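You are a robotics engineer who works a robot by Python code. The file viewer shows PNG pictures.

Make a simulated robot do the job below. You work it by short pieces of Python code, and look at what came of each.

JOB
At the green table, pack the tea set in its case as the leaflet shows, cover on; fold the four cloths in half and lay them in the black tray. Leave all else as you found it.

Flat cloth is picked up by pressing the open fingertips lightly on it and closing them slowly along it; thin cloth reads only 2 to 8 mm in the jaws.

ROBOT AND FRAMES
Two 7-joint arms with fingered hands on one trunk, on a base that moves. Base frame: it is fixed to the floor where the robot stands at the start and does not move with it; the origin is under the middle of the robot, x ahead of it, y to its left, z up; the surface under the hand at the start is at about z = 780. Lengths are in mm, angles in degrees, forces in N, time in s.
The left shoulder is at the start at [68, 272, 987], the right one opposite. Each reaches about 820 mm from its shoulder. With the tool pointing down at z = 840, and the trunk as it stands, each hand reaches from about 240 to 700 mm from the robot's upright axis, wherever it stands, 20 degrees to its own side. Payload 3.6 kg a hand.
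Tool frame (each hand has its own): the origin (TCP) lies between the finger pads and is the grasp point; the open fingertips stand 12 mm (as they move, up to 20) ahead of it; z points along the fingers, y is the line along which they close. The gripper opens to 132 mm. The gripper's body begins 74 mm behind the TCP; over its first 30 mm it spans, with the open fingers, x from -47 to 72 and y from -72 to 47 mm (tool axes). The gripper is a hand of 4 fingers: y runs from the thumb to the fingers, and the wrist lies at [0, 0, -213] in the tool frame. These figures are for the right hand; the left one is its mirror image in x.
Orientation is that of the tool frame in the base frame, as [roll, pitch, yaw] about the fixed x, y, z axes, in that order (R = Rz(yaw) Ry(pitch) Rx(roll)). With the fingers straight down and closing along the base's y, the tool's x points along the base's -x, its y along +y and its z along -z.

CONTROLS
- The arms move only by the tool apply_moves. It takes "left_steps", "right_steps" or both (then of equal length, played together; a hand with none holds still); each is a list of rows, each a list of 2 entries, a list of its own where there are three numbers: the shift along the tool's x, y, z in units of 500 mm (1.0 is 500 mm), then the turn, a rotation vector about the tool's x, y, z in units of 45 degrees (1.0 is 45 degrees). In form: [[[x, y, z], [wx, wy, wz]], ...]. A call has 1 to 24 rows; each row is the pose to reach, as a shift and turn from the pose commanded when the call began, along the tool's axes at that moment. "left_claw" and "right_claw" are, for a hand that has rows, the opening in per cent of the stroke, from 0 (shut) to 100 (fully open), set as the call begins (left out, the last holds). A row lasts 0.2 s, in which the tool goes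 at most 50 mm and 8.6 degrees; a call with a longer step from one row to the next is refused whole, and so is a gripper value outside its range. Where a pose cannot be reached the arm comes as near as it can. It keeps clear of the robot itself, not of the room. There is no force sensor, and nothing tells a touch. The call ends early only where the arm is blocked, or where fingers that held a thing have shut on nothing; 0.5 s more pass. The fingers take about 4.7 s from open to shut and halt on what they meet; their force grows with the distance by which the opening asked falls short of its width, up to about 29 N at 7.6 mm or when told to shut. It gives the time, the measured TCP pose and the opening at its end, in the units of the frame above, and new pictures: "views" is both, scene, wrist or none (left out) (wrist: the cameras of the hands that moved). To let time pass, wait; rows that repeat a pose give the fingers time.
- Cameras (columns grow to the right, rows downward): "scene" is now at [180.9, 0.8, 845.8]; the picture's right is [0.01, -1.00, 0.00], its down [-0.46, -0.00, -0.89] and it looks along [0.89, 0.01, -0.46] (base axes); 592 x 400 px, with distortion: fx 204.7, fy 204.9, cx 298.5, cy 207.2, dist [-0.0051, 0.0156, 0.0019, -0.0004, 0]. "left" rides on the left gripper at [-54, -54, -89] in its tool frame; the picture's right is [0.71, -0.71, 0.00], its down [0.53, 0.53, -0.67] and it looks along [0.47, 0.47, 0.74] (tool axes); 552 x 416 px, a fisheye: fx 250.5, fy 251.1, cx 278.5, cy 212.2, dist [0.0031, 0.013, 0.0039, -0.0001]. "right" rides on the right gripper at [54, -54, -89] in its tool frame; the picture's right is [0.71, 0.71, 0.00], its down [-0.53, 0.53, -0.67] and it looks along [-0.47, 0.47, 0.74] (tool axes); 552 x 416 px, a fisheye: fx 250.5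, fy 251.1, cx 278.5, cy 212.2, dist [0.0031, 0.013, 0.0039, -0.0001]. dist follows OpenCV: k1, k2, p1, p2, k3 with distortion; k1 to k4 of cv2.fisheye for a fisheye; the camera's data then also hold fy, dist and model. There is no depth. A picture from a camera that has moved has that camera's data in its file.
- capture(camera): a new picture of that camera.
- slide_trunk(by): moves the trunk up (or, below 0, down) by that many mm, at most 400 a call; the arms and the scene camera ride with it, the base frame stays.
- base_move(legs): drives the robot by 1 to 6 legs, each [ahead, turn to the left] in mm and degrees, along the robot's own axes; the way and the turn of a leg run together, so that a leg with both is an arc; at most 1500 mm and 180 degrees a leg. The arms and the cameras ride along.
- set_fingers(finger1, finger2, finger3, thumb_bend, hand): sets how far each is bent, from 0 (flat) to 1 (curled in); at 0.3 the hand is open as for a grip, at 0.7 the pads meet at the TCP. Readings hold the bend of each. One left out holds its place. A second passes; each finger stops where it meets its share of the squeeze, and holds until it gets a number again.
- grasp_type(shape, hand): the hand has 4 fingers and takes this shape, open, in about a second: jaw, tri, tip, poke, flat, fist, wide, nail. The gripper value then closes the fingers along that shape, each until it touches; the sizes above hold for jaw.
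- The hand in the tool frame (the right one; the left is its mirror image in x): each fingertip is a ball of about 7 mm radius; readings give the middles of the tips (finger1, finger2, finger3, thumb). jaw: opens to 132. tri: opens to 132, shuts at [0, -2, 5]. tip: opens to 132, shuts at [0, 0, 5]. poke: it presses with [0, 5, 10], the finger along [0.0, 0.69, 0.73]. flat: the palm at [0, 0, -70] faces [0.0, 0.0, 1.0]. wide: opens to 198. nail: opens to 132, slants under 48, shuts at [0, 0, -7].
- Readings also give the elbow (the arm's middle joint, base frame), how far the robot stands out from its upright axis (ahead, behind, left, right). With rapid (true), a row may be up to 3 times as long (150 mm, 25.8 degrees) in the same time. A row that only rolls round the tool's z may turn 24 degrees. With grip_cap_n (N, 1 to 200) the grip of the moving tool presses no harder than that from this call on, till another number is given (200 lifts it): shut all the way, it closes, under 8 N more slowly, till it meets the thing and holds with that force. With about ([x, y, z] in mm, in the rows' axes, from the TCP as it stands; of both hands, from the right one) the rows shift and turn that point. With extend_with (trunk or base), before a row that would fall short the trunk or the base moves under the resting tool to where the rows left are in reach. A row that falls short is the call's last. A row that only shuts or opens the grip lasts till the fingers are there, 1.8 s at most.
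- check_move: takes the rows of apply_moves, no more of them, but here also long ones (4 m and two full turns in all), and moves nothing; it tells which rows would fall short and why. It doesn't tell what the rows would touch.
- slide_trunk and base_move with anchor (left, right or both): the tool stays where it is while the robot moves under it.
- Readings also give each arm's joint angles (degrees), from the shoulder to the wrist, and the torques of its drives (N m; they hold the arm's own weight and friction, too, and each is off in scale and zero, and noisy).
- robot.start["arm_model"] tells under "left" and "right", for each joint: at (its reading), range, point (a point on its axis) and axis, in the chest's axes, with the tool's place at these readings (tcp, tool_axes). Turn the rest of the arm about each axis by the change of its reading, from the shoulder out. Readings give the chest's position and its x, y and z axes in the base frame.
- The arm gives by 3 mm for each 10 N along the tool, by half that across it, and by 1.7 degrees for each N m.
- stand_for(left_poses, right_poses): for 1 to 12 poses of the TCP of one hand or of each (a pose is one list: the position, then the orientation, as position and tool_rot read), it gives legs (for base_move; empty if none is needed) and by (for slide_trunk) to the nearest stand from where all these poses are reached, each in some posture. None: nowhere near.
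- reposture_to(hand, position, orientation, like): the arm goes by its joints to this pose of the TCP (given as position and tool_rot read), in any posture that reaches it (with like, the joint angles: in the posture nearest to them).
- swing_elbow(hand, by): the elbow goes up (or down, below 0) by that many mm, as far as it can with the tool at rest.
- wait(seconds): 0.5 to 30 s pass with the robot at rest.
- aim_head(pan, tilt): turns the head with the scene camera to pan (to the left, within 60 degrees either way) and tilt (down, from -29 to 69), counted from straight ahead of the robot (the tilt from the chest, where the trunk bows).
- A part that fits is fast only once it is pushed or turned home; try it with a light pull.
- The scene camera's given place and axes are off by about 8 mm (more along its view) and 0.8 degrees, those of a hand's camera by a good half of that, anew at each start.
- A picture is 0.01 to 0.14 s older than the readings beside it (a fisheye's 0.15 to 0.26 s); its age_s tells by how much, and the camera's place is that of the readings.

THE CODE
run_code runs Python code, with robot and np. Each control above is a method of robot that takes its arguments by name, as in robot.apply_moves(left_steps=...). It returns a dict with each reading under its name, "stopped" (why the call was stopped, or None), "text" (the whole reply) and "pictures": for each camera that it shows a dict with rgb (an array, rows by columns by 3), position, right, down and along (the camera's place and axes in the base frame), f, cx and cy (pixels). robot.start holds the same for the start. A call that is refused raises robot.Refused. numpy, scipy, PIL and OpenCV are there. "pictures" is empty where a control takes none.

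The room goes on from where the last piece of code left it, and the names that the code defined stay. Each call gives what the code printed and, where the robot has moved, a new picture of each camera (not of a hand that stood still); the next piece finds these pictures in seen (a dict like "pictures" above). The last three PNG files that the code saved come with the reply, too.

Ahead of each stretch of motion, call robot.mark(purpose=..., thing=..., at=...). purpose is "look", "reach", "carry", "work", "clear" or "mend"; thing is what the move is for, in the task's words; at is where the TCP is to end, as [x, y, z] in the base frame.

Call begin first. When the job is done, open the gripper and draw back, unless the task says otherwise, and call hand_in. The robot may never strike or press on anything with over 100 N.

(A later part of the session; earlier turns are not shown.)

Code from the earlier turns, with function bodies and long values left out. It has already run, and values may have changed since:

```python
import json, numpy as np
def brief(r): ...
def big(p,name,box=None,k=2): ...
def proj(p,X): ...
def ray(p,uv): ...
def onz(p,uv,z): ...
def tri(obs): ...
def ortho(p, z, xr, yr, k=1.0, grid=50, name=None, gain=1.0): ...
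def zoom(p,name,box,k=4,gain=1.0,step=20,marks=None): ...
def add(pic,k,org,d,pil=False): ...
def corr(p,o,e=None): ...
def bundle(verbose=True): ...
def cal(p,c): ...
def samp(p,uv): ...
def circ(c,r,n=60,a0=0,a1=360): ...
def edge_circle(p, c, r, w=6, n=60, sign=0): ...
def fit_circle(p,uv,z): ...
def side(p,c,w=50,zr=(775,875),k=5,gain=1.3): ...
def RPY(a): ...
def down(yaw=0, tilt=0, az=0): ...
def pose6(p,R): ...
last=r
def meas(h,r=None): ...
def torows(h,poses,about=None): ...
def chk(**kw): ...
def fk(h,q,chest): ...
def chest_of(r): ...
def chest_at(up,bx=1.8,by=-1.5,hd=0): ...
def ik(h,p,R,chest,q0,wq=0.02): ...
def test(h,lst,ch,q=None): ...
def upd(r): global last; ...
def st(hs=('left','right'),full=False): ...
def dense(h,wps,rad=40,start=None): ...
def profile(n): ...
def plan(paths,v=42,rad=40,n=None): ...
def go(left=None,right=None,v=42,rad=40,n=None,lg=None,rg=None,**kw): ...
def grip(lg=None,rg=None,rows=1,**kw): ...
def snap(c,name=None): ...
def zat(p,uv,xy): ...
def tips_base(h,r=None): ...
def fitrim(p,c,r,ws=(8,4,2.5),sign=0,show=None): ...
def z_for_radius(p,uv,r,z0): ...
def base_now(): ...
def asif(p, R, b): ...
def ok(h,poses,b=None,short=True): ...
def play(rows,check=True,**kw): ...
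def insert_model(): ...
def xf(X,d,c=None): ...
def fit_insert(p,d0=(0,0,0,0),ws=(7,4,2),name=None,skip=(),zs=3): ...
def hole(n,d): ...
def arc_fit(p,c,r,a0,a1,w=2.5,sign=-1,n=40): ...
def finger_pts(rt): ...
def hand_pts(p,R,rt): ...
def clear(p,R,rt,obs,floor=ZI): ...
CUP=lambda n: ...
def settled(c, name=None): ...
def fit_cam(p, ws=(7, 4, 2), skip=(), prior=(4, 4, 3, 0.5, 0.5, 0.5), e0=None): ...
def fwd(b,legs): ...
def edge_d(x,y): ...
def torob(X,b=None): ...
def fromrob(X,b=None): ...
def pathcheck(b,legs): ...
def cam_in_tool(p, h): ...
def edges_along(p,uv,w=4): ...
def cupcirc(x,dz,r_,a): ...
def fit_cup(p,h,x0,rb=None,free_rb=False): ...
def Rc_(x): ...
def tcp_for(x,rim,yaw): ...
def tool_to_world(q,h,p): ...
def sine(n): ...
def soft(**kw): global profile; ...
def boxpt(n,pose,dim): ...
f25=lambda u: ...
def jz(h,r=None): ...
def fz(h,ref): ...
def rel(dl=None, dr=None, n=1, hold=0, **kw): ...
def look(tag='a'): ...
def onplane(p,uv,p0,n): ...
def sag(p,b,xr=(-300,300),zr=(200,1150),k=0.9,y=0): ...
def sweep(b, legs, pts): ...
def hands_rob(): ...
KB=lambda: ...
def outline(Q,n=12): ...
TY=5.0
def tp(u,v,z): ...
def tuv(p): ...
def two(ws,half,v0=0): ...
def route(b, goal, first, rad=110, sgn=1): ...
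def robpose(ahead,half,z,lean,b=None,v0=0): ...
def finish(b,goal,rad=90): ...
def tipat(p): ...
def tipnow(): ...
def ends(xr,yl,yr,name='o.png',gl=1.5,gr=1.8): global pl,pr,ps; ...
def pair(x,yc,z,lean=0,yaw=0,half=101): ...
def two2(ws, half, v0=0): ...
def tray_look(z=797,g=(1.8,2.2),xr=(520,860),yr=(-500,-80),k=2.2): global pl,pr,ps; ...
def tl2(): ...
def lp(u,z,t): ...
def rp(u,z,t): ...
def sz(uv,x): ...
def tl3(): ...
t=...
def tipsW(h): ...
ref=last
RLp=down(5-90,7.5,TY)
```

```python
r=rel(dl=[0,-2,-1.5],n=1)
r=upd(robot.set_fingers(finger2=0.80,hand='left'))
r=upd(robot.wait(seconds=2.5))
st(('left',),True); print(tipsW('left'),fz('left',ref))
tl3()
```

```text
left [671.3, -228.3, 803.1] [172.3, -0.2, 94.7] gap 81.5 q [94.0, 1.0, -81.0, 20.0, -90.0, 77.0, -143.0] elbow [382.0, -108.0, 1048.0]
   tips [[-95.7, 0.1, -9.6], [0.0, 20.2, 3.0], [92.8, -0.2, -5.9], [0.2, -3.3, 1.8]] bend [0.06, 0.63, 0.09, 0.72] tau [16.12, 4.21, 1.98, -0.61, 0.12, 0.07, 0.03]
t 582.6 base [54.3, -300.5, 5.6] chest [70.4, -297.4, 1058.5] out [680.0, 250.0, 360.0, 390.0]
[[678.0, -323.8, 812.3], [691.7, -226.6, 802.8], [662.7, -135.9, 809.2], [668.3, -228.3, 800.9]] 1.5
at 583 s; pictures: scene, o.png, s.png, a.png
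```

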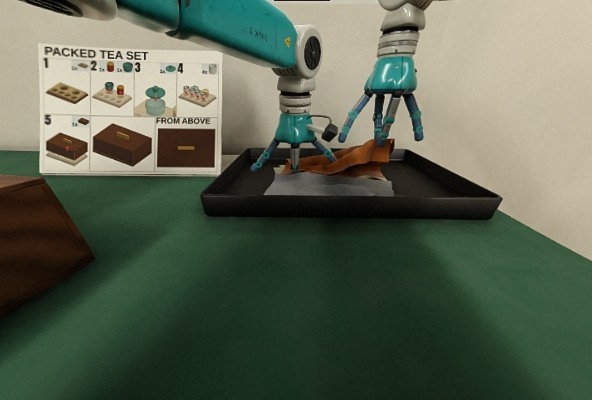

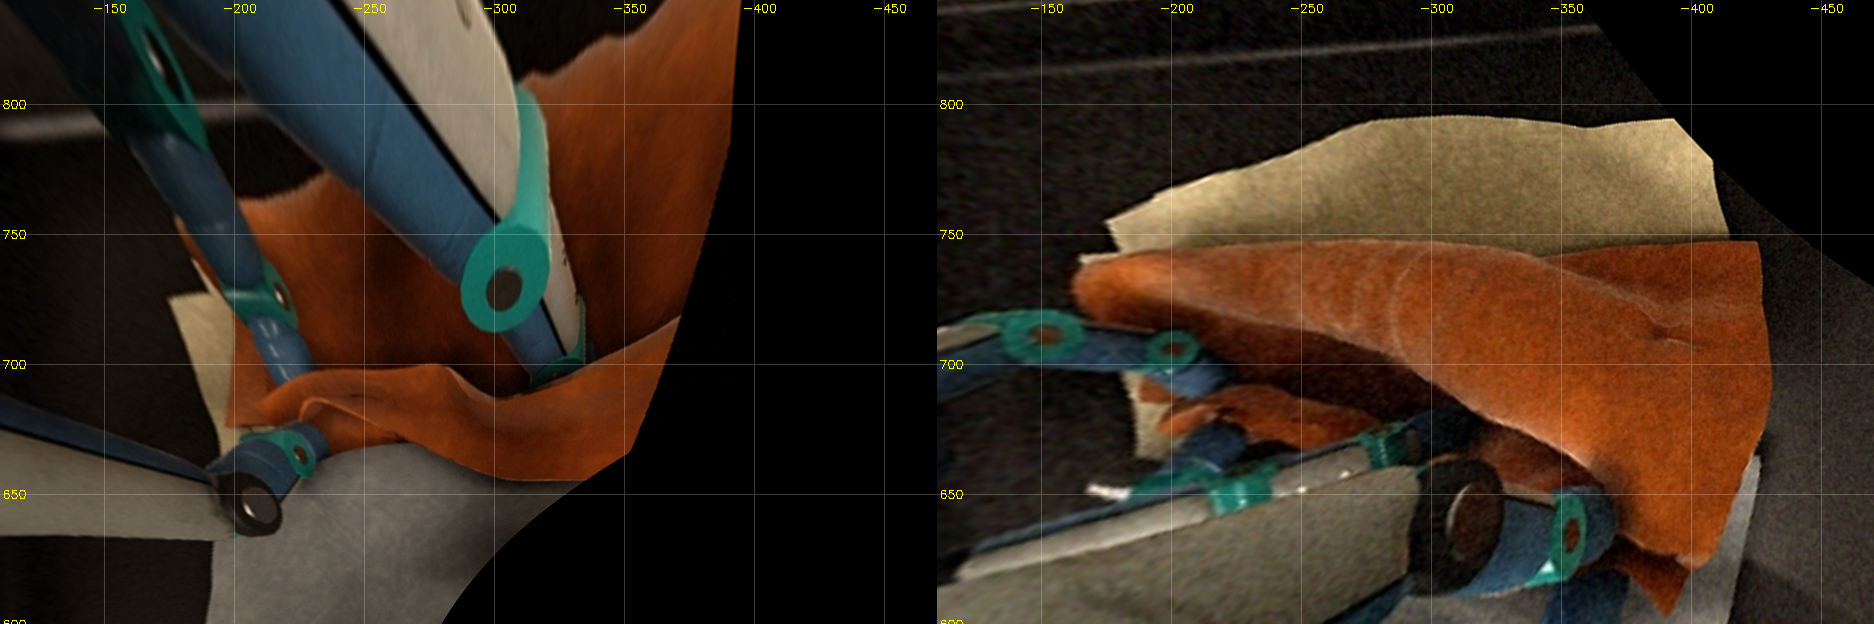

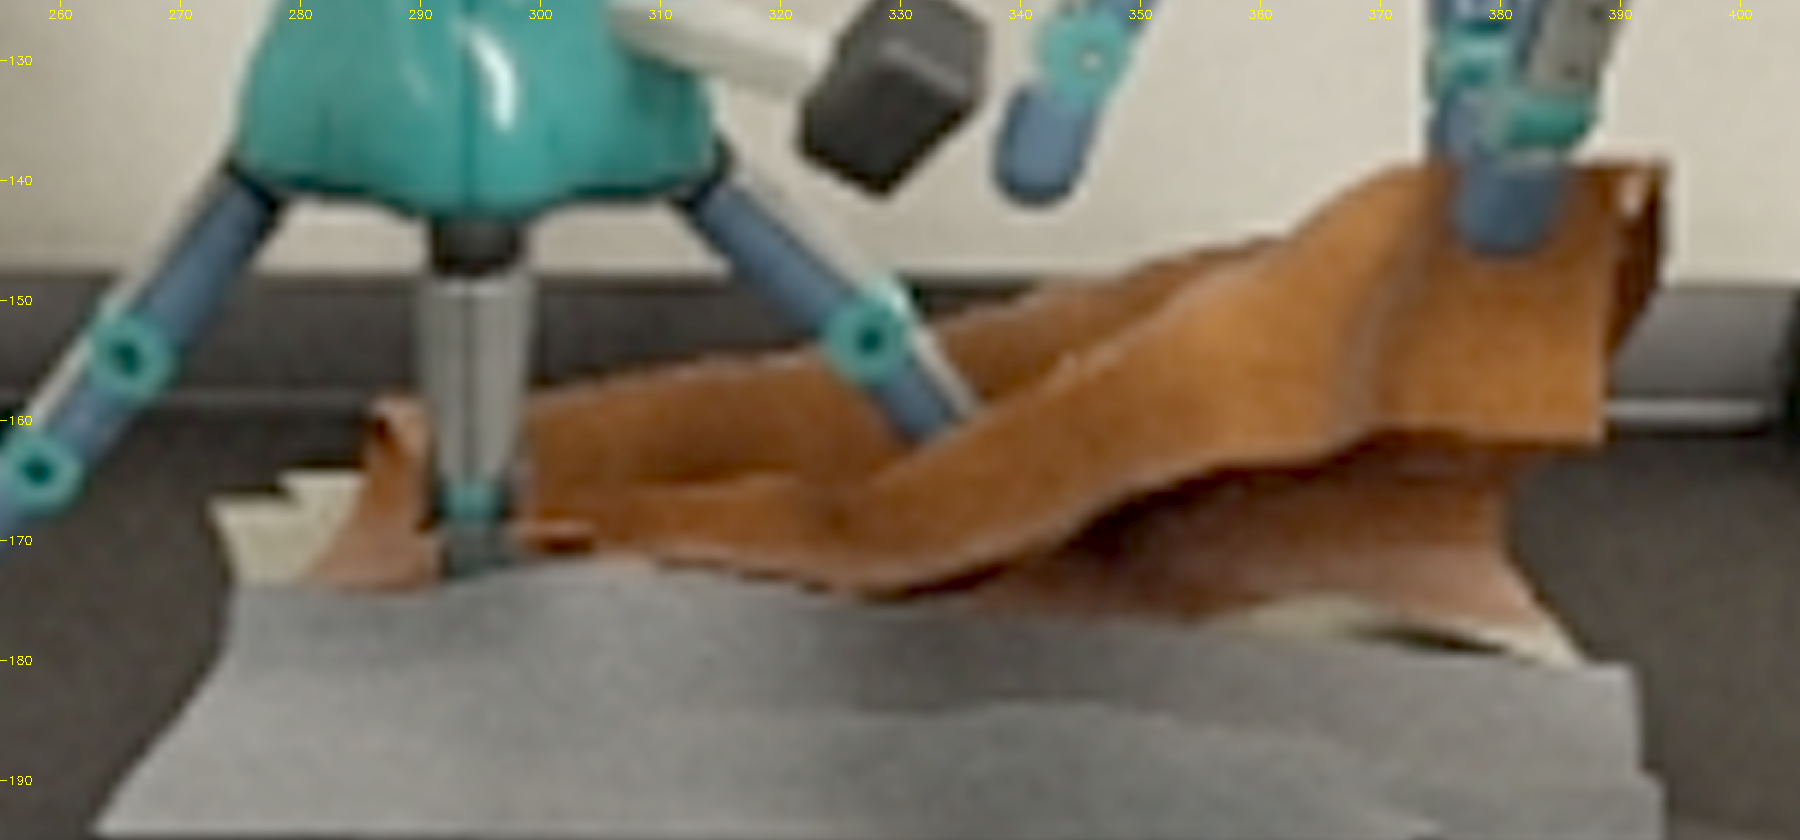

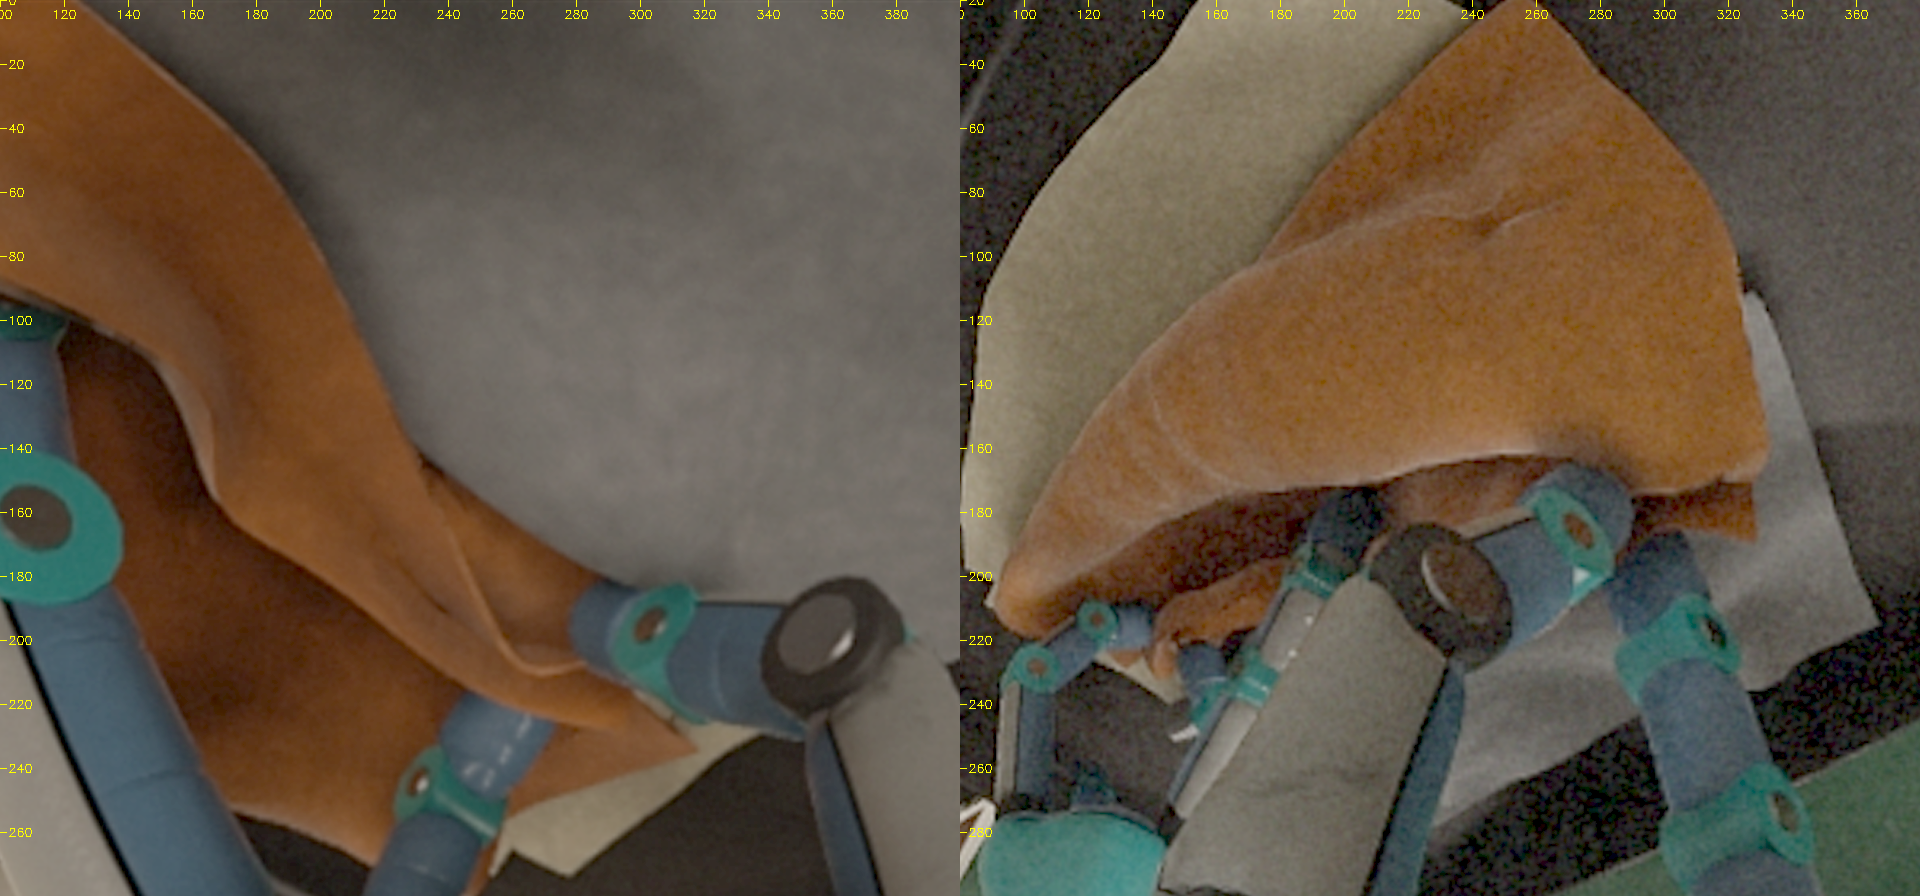

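```python
r=upd(robot.wait(seconds=0.5))
st(('left',),True); print(tipsW('left'),fz('left',ref))
tl3()
```

```text
left [671.3, -228.3, 803.2] [172.3, -0.2, 94.7] gap 81.5 q [94.0, 1.0, -81.0, 20.0, -90.0, 77.0, -143.0] elbow [382.0, -108.0, 1048.0]
   tips [[-95.7, 0.1, -9.6], [0.0, 20.2, 3.0], [92.8, -0.2, -5.9], [0.2, -3.3, 1.8]] bend [0.06, 0.63, 0.09, 0.72] tau [16.17, 4.09, 2.17, -0.2, 0.08, 0.08, 0.07]
t 583.1 base [54.3, -300.5, 5.6] chest [70.4, -297.4, 1058.5] out [680.0, 250.0, 360.0, 390.0]
[[678.0, -323.8, 812.4], [691.7, -226.6, 802.9], [662.7, -135.9, 809.3], [668.3, -228.3, 801.0]] 1.4
at 583 s; pictures: scene, o.png, s.png, a.png
```

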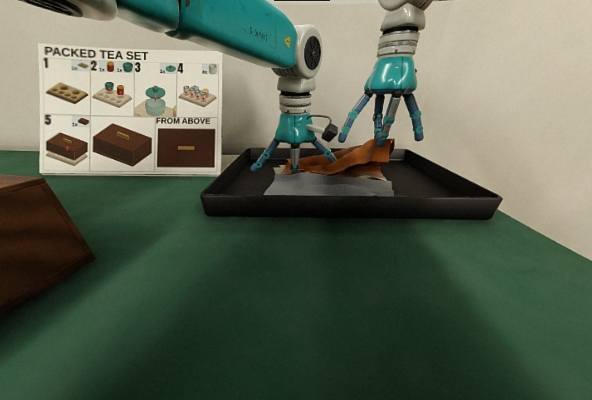

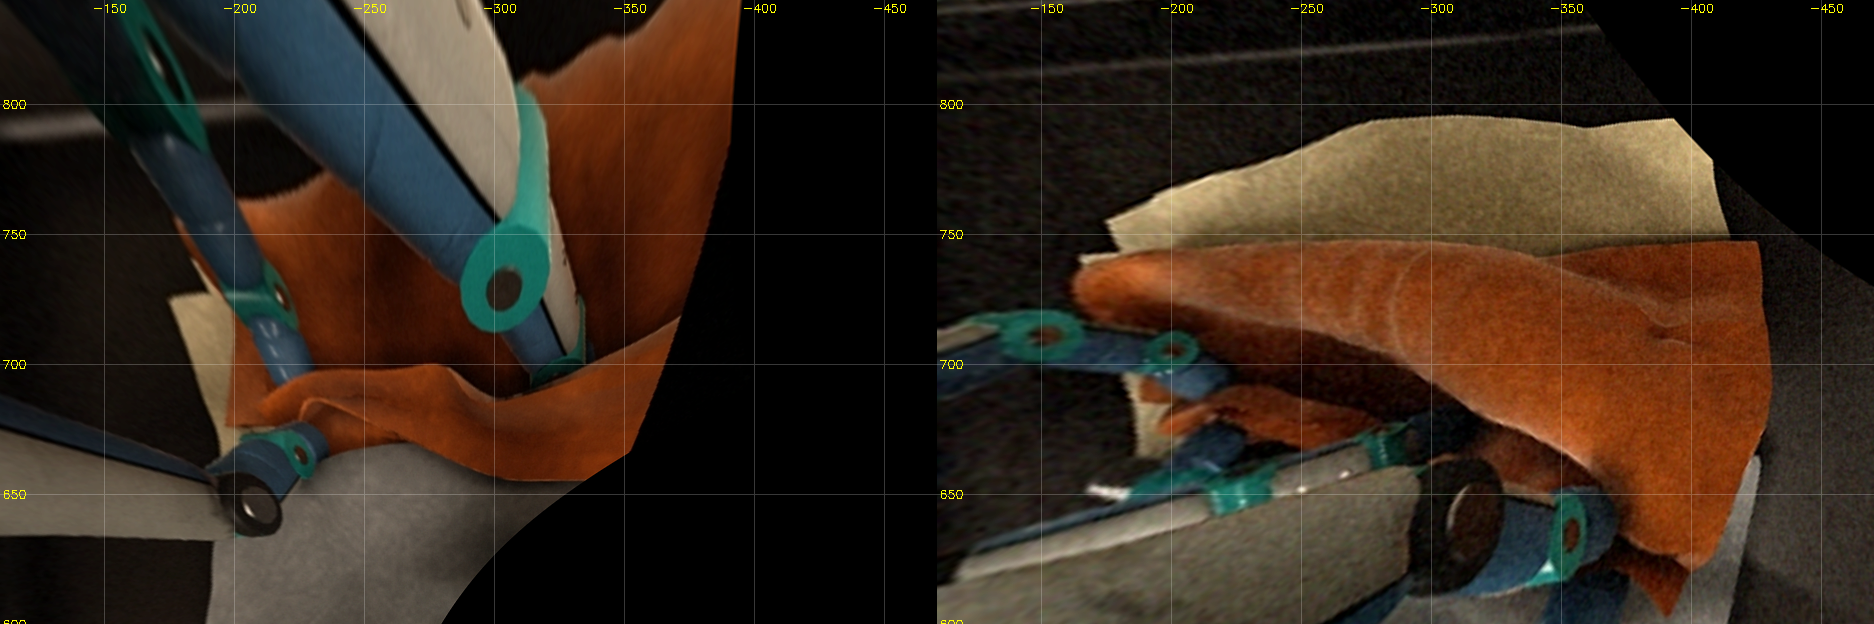

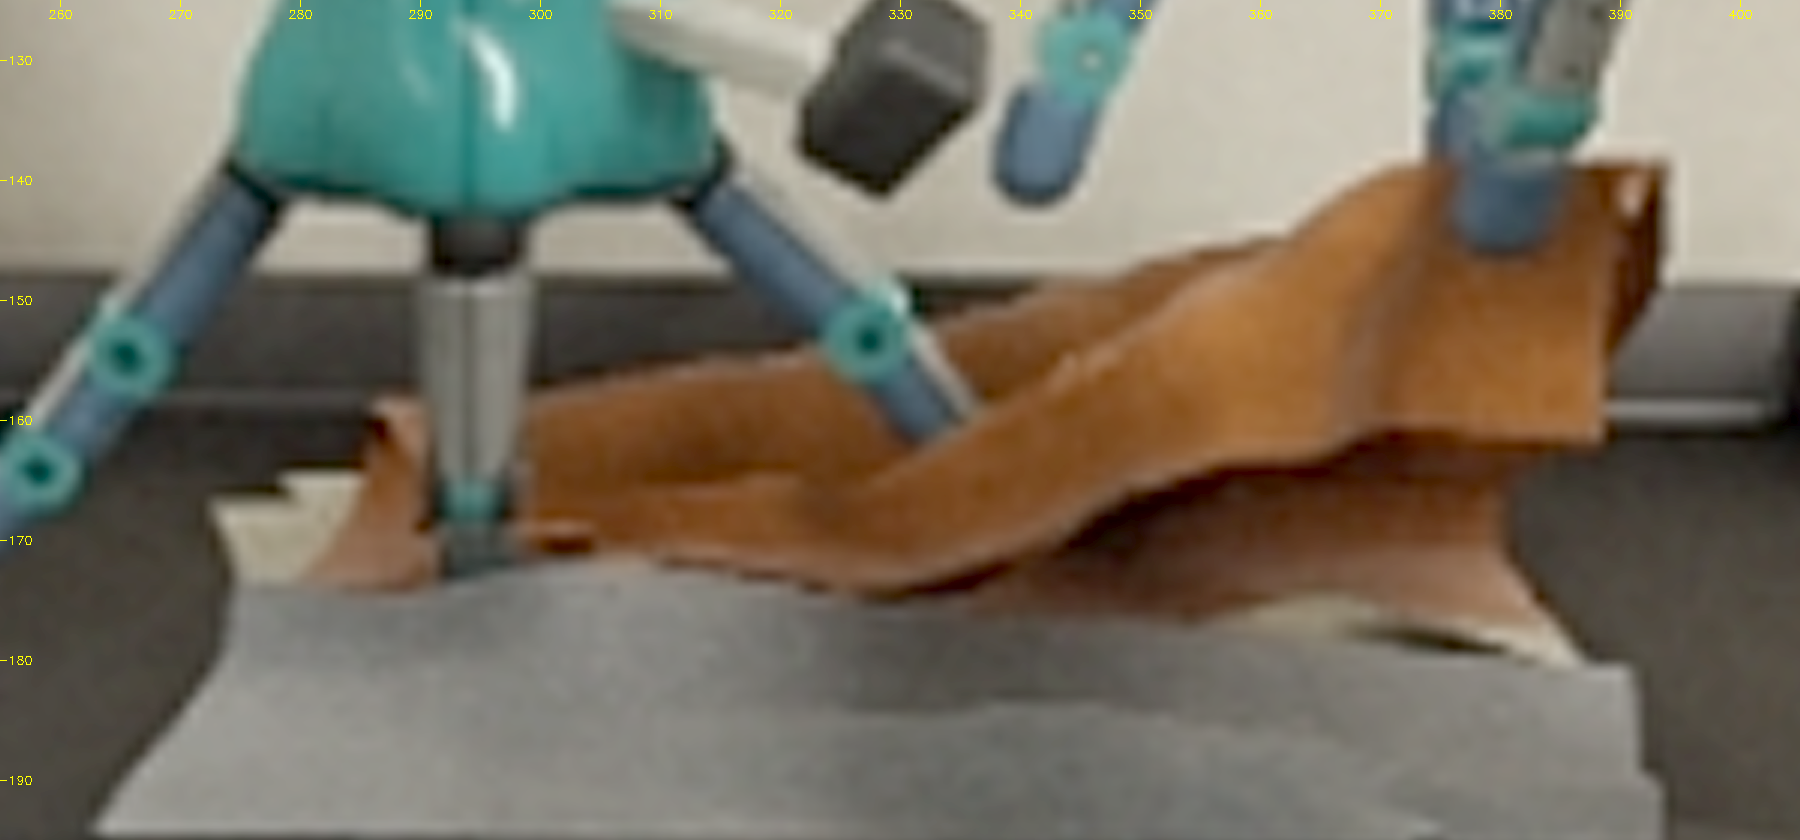

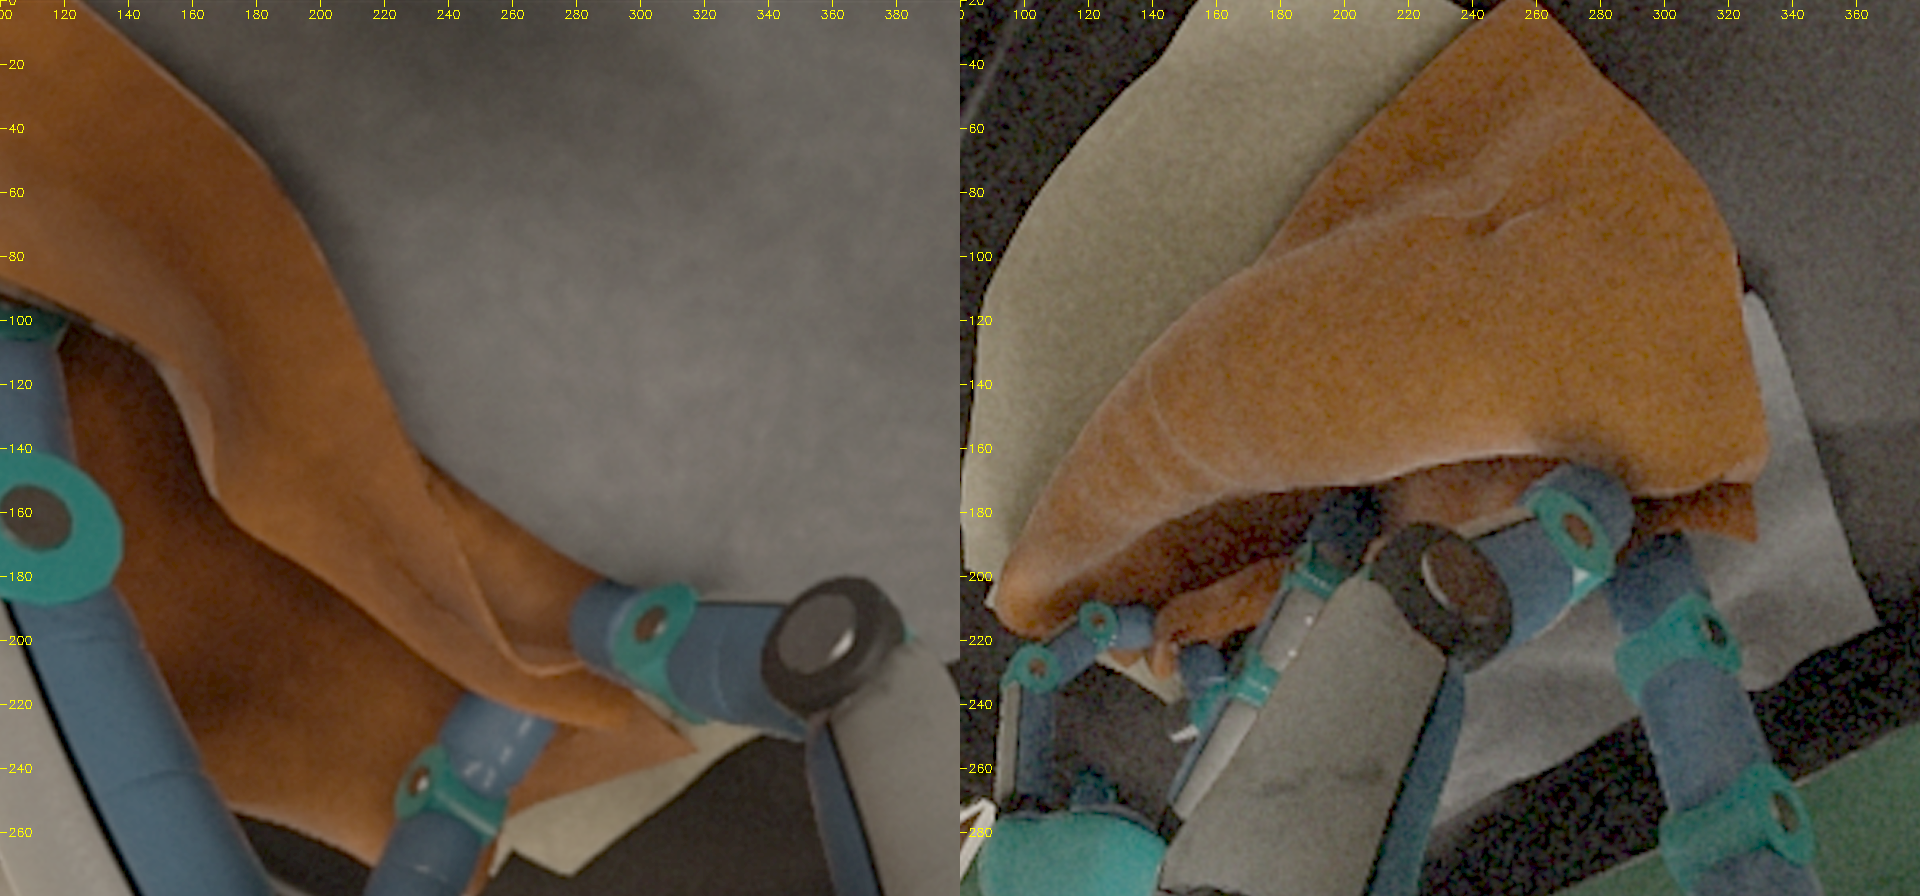

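```python
r=rel(dl=[0,0,1.5],n=2,hold=4,left_claw=0,grip_cap_n=10)
st(('left',),True); print(tipsW('left'))
r=soft(left=[(np.array([668,-224,840.]),RLp)],v=7,rad=5,hold=2)
print(r['stopped']); st(('left',),True)
tl3()
```

```text
left [671.3, -228.7, 804.5] [172.3, -0.2, 94.6] gap 0.6 q [94.0, 1.0, -81.0, 20.0, -90.0, 77.0, -144.0] elbow [382.0, -109.0, 1049.0]
   tips [[-78.2, -0.5, 2.5], [-0.1, 17.5, 5.8], [77.7, 0.3, 3.3], [-0.1, 3.1, 5.3]] bend [0.25, 0.64, 0.24, 0.7] tau [15.19, 4.26, 1.6, -0.52, 0.06, 0.19, 0.04]
t 585.8 base [54.3, -300.5, 5.6] chest [70.3, -297.4, 1058.5] out [680.0, 250.0, 360.0, 390.0]
[[677.4, -306.7, 801.7], [689.4, -227.3, 801.1], [665.8, -151.2, 801.5], [675.1, -228.5, 799.7]]
None
left [667.8, -223.5, 840.2] [172.5, 0.3, 95.1] gap 0.6 q [97.0, 8.0, -80.0, 32.0, -89.0, 80.0, -137.0] elbow [391.0, -76.0, 1072.0]
   tips [[-76.3, -1.0, 3.5], [-0.1, 17.5, 5.8], [75.3, -0.2, 4.2], [-0.1, 3.1, 5.3]] bend [0.27, 0.64, 0.28, 0.7] tau [17.49, 4.32, 2.92, -0.57, -0.04, -0.04, 0.02]
t 587.9 base [54.3, -300.5, 5.6] chest [70.5, -297.4, 1058.5] out [680.0, 250.0, 350.0, 390.0]
at 588 s; pictures: scene, left, o.png, s.png, a.png
```

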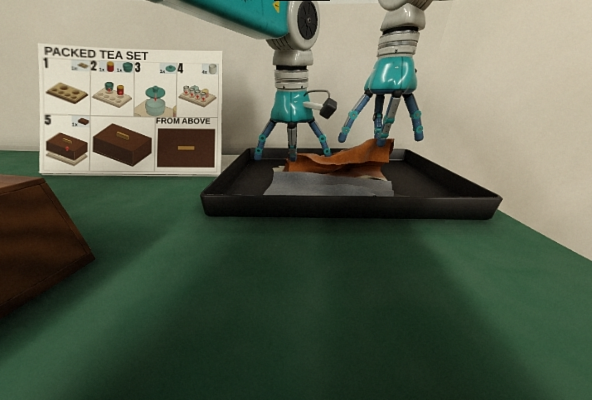

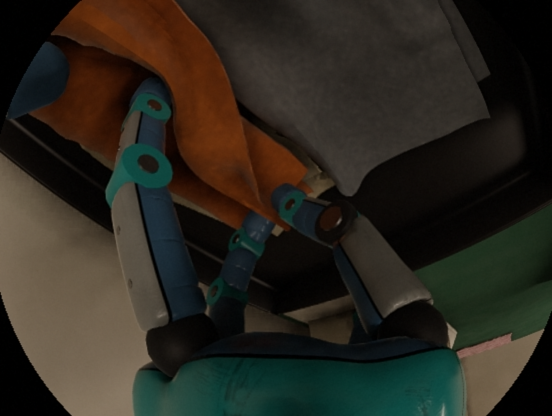

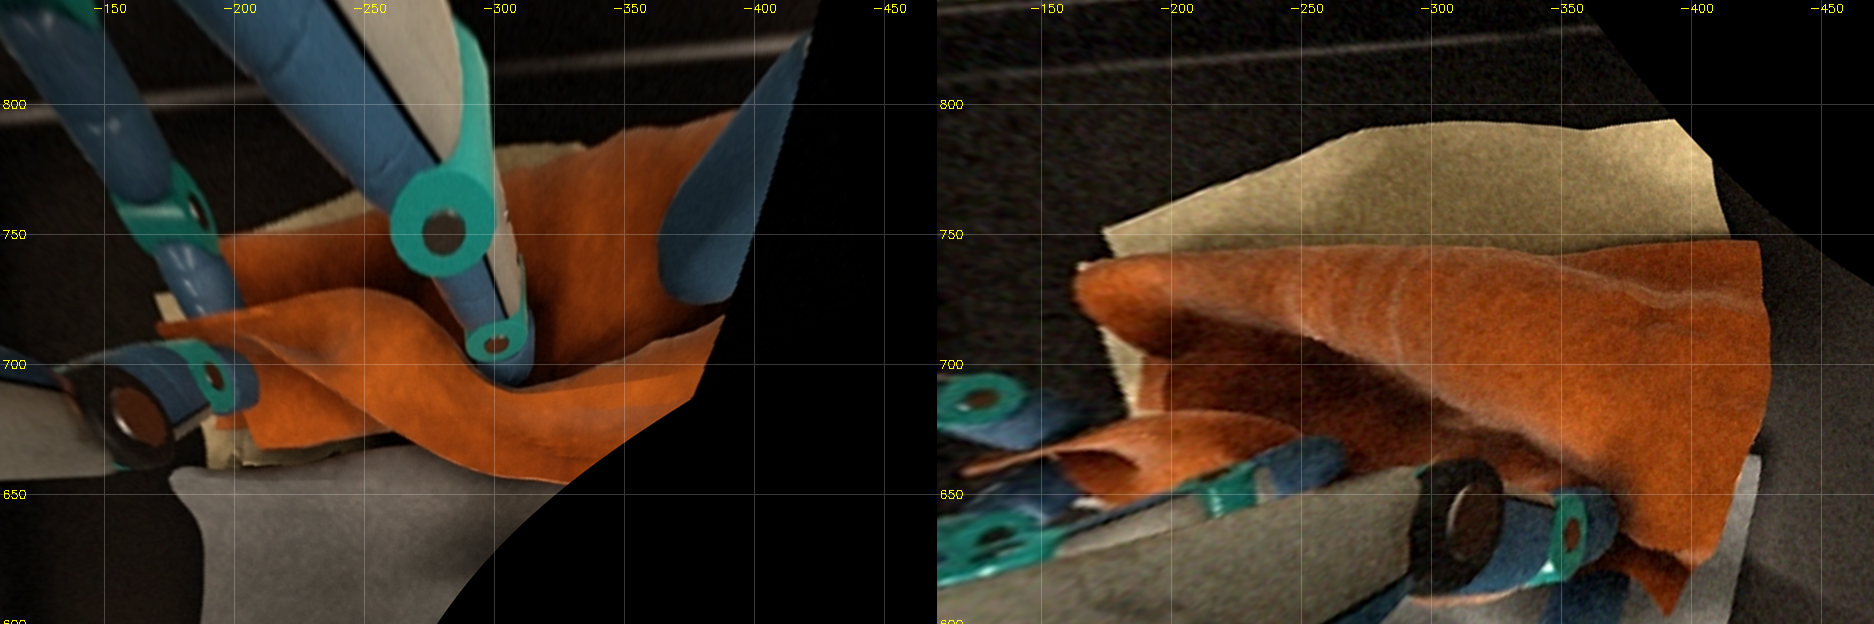

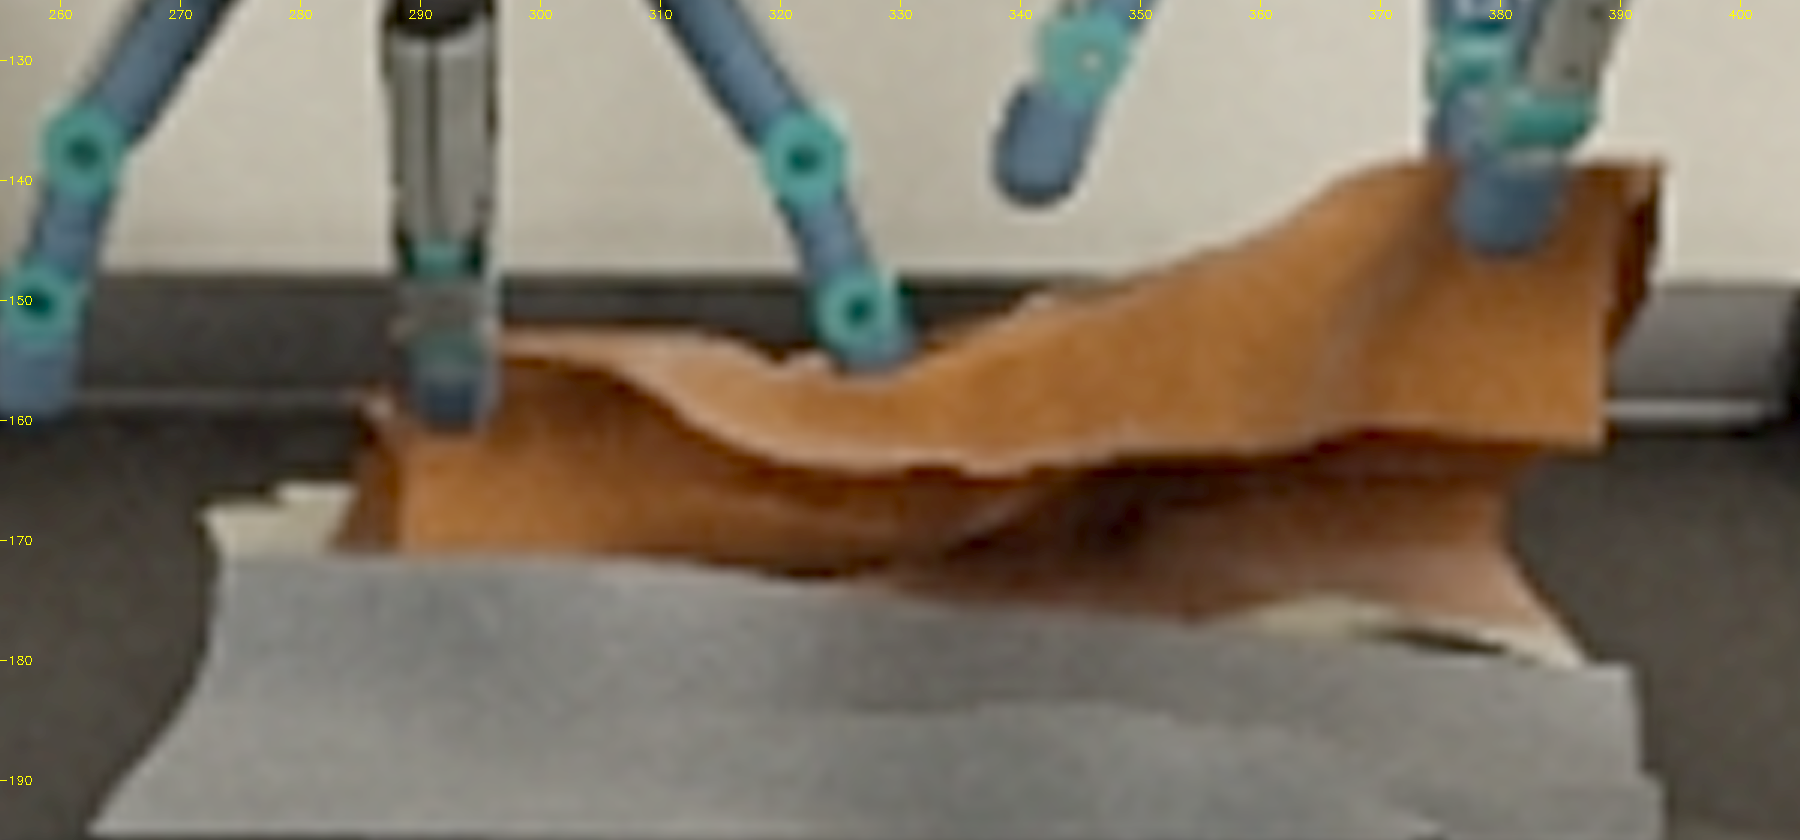

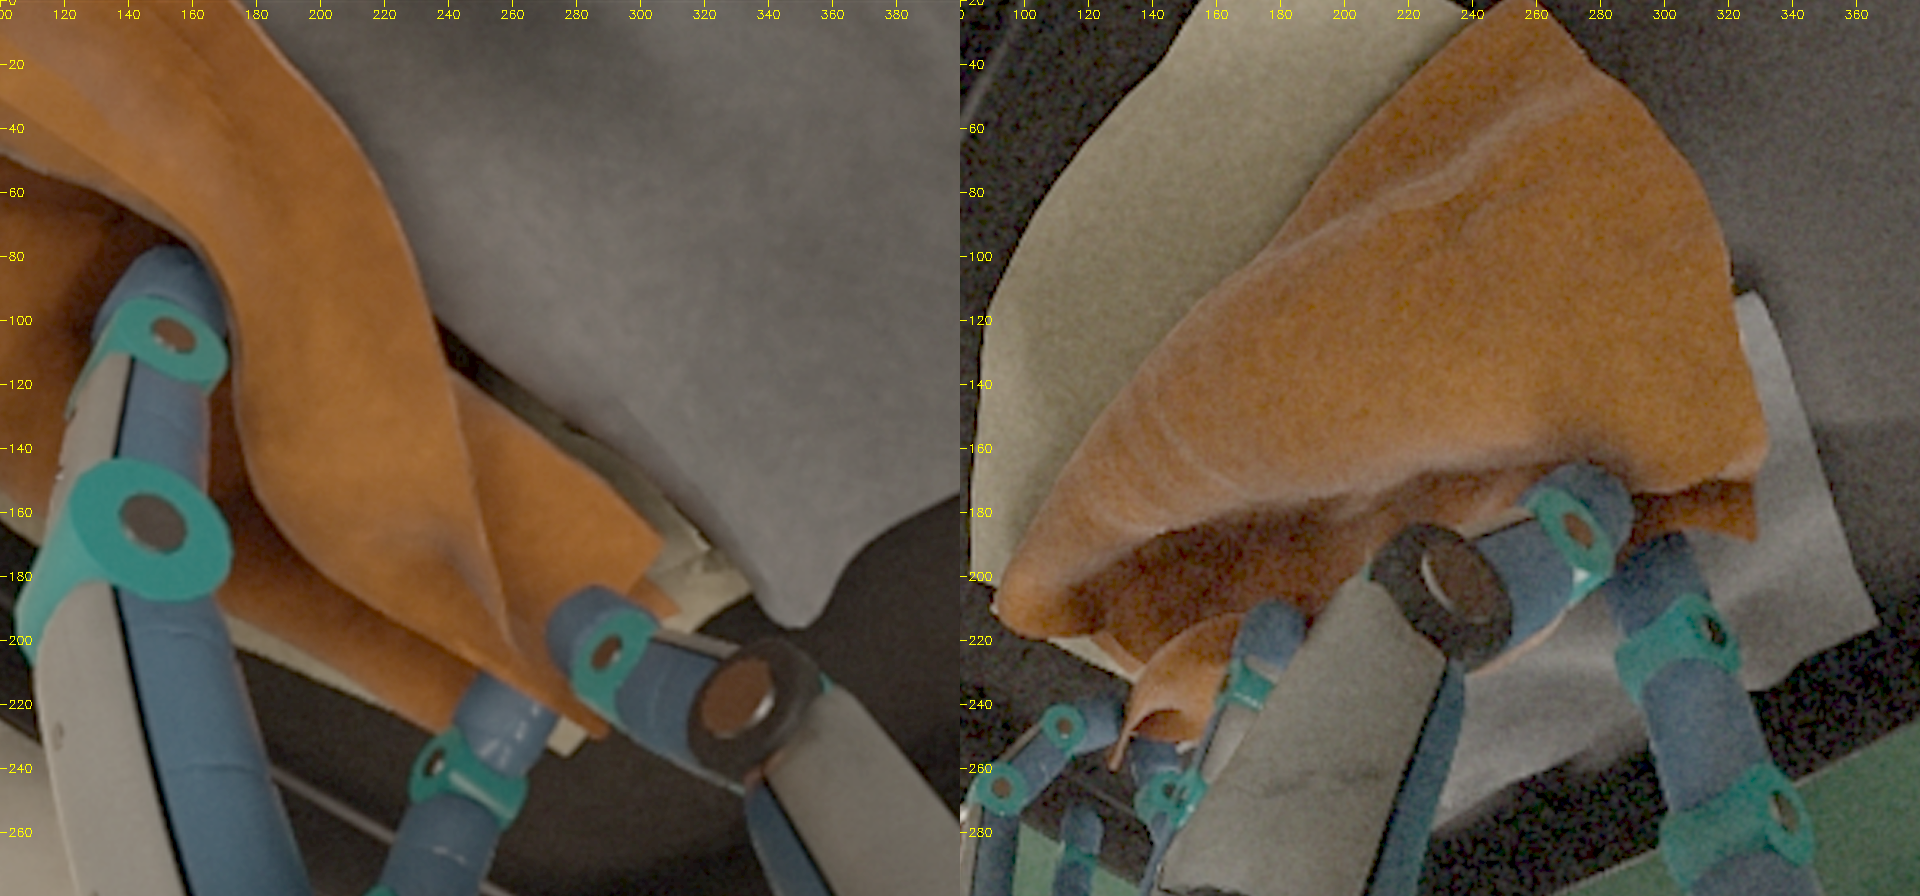

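```python
for x,z,t in ((500,1030,0),(400,920,-5),(315,850,-15),(315,850,0),(365,800,0),(310,798,0),(290,798,0),(380,797,0)):
    l,rr=pair(x,-300,z,t,5,102)
    print(x,z,t,ok('left',[l])[:150],'|',ok('right',[rr])[:150])
L=[(np.array([668,-203,925.]),down(5-90,7,TY)),(np.array([660,-200,1078.]),down(5-90,12,TY))]
R=[(np.array([685,-398,915.]),down(5+90,4,TY)),(np.array([683,-399,1052.]),down(5+90,12,TY))]
print(ok('left',L),ok('right',R))
robot.mark(purpose='mend',thing='orange cloth',at=[672,-300,1065])
r=soft(left=L,right=R,v=16,rad=40,hold=3)
print(r['stopped']); st(full=True)
tray_look()
```

```text
500 1030 0 every row is in reach | every row is in reach
400 920 -5 every row is in reach | every row is in reach
315 850 -15 every row is in reach | every row is in reach
315 850 0 every row is in reach | every row is in reach
365 800 0 every row is in reach | every row is in reach
310 798 0 every row is in reach | every row is in reach
290 798 0 every row is in reach | every row is in reach
380 797 0 every row is in reach | every row is in reach
every row is in reach every row is in reach
None
left [659.6, -200.7, 1077.9] [168.0, 0.0, 94.9] gap 0.6 q [118.0, 14.0, -75.0, 25.0, -84.0, 98.0, -144.0] elbow [368.0, -83.0, 1197.0]
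   tips [[-76.3, -1.0, 3.5], [-0.1, 17.5, 5.8], [75.3, -0.2, 4.2], [-0.1, 3.1, 5.3]] bend [0.27, 0.64, 0.28, 0.7] tau [16.1, 7.26, 2.12, -1.25, -0.4, 0.09, 0.1]
right [683.3, -397.8, 1052.1] [-168.0, 0.2, -85.2] gap 0.0 q [106.0, 38.0, -68.0, 56.0, 91.0, -98.0, -138.0] elbow [435.0, -590.0, 1176.0]
   tips [[79.0, 0.4, 2.2], [-0.3, 7.6, 9.7], [-75.7, -0.3, 3.9], [0.2, -5.0, 8.4]] bend [0.25, 0.65, 0.27, 0.7] tau [14.67, 5.98, 4.58, -0.74, -0.35, -0.17, 0.03]
t 593.6 base [54.3, -300.5, 5.6] chest [70.4, -297.4, 1058.9] out [670.0, 250.0, 350.0, 400.0]
at 594 s; pictures: scene, right, left, o.png, s.png
```

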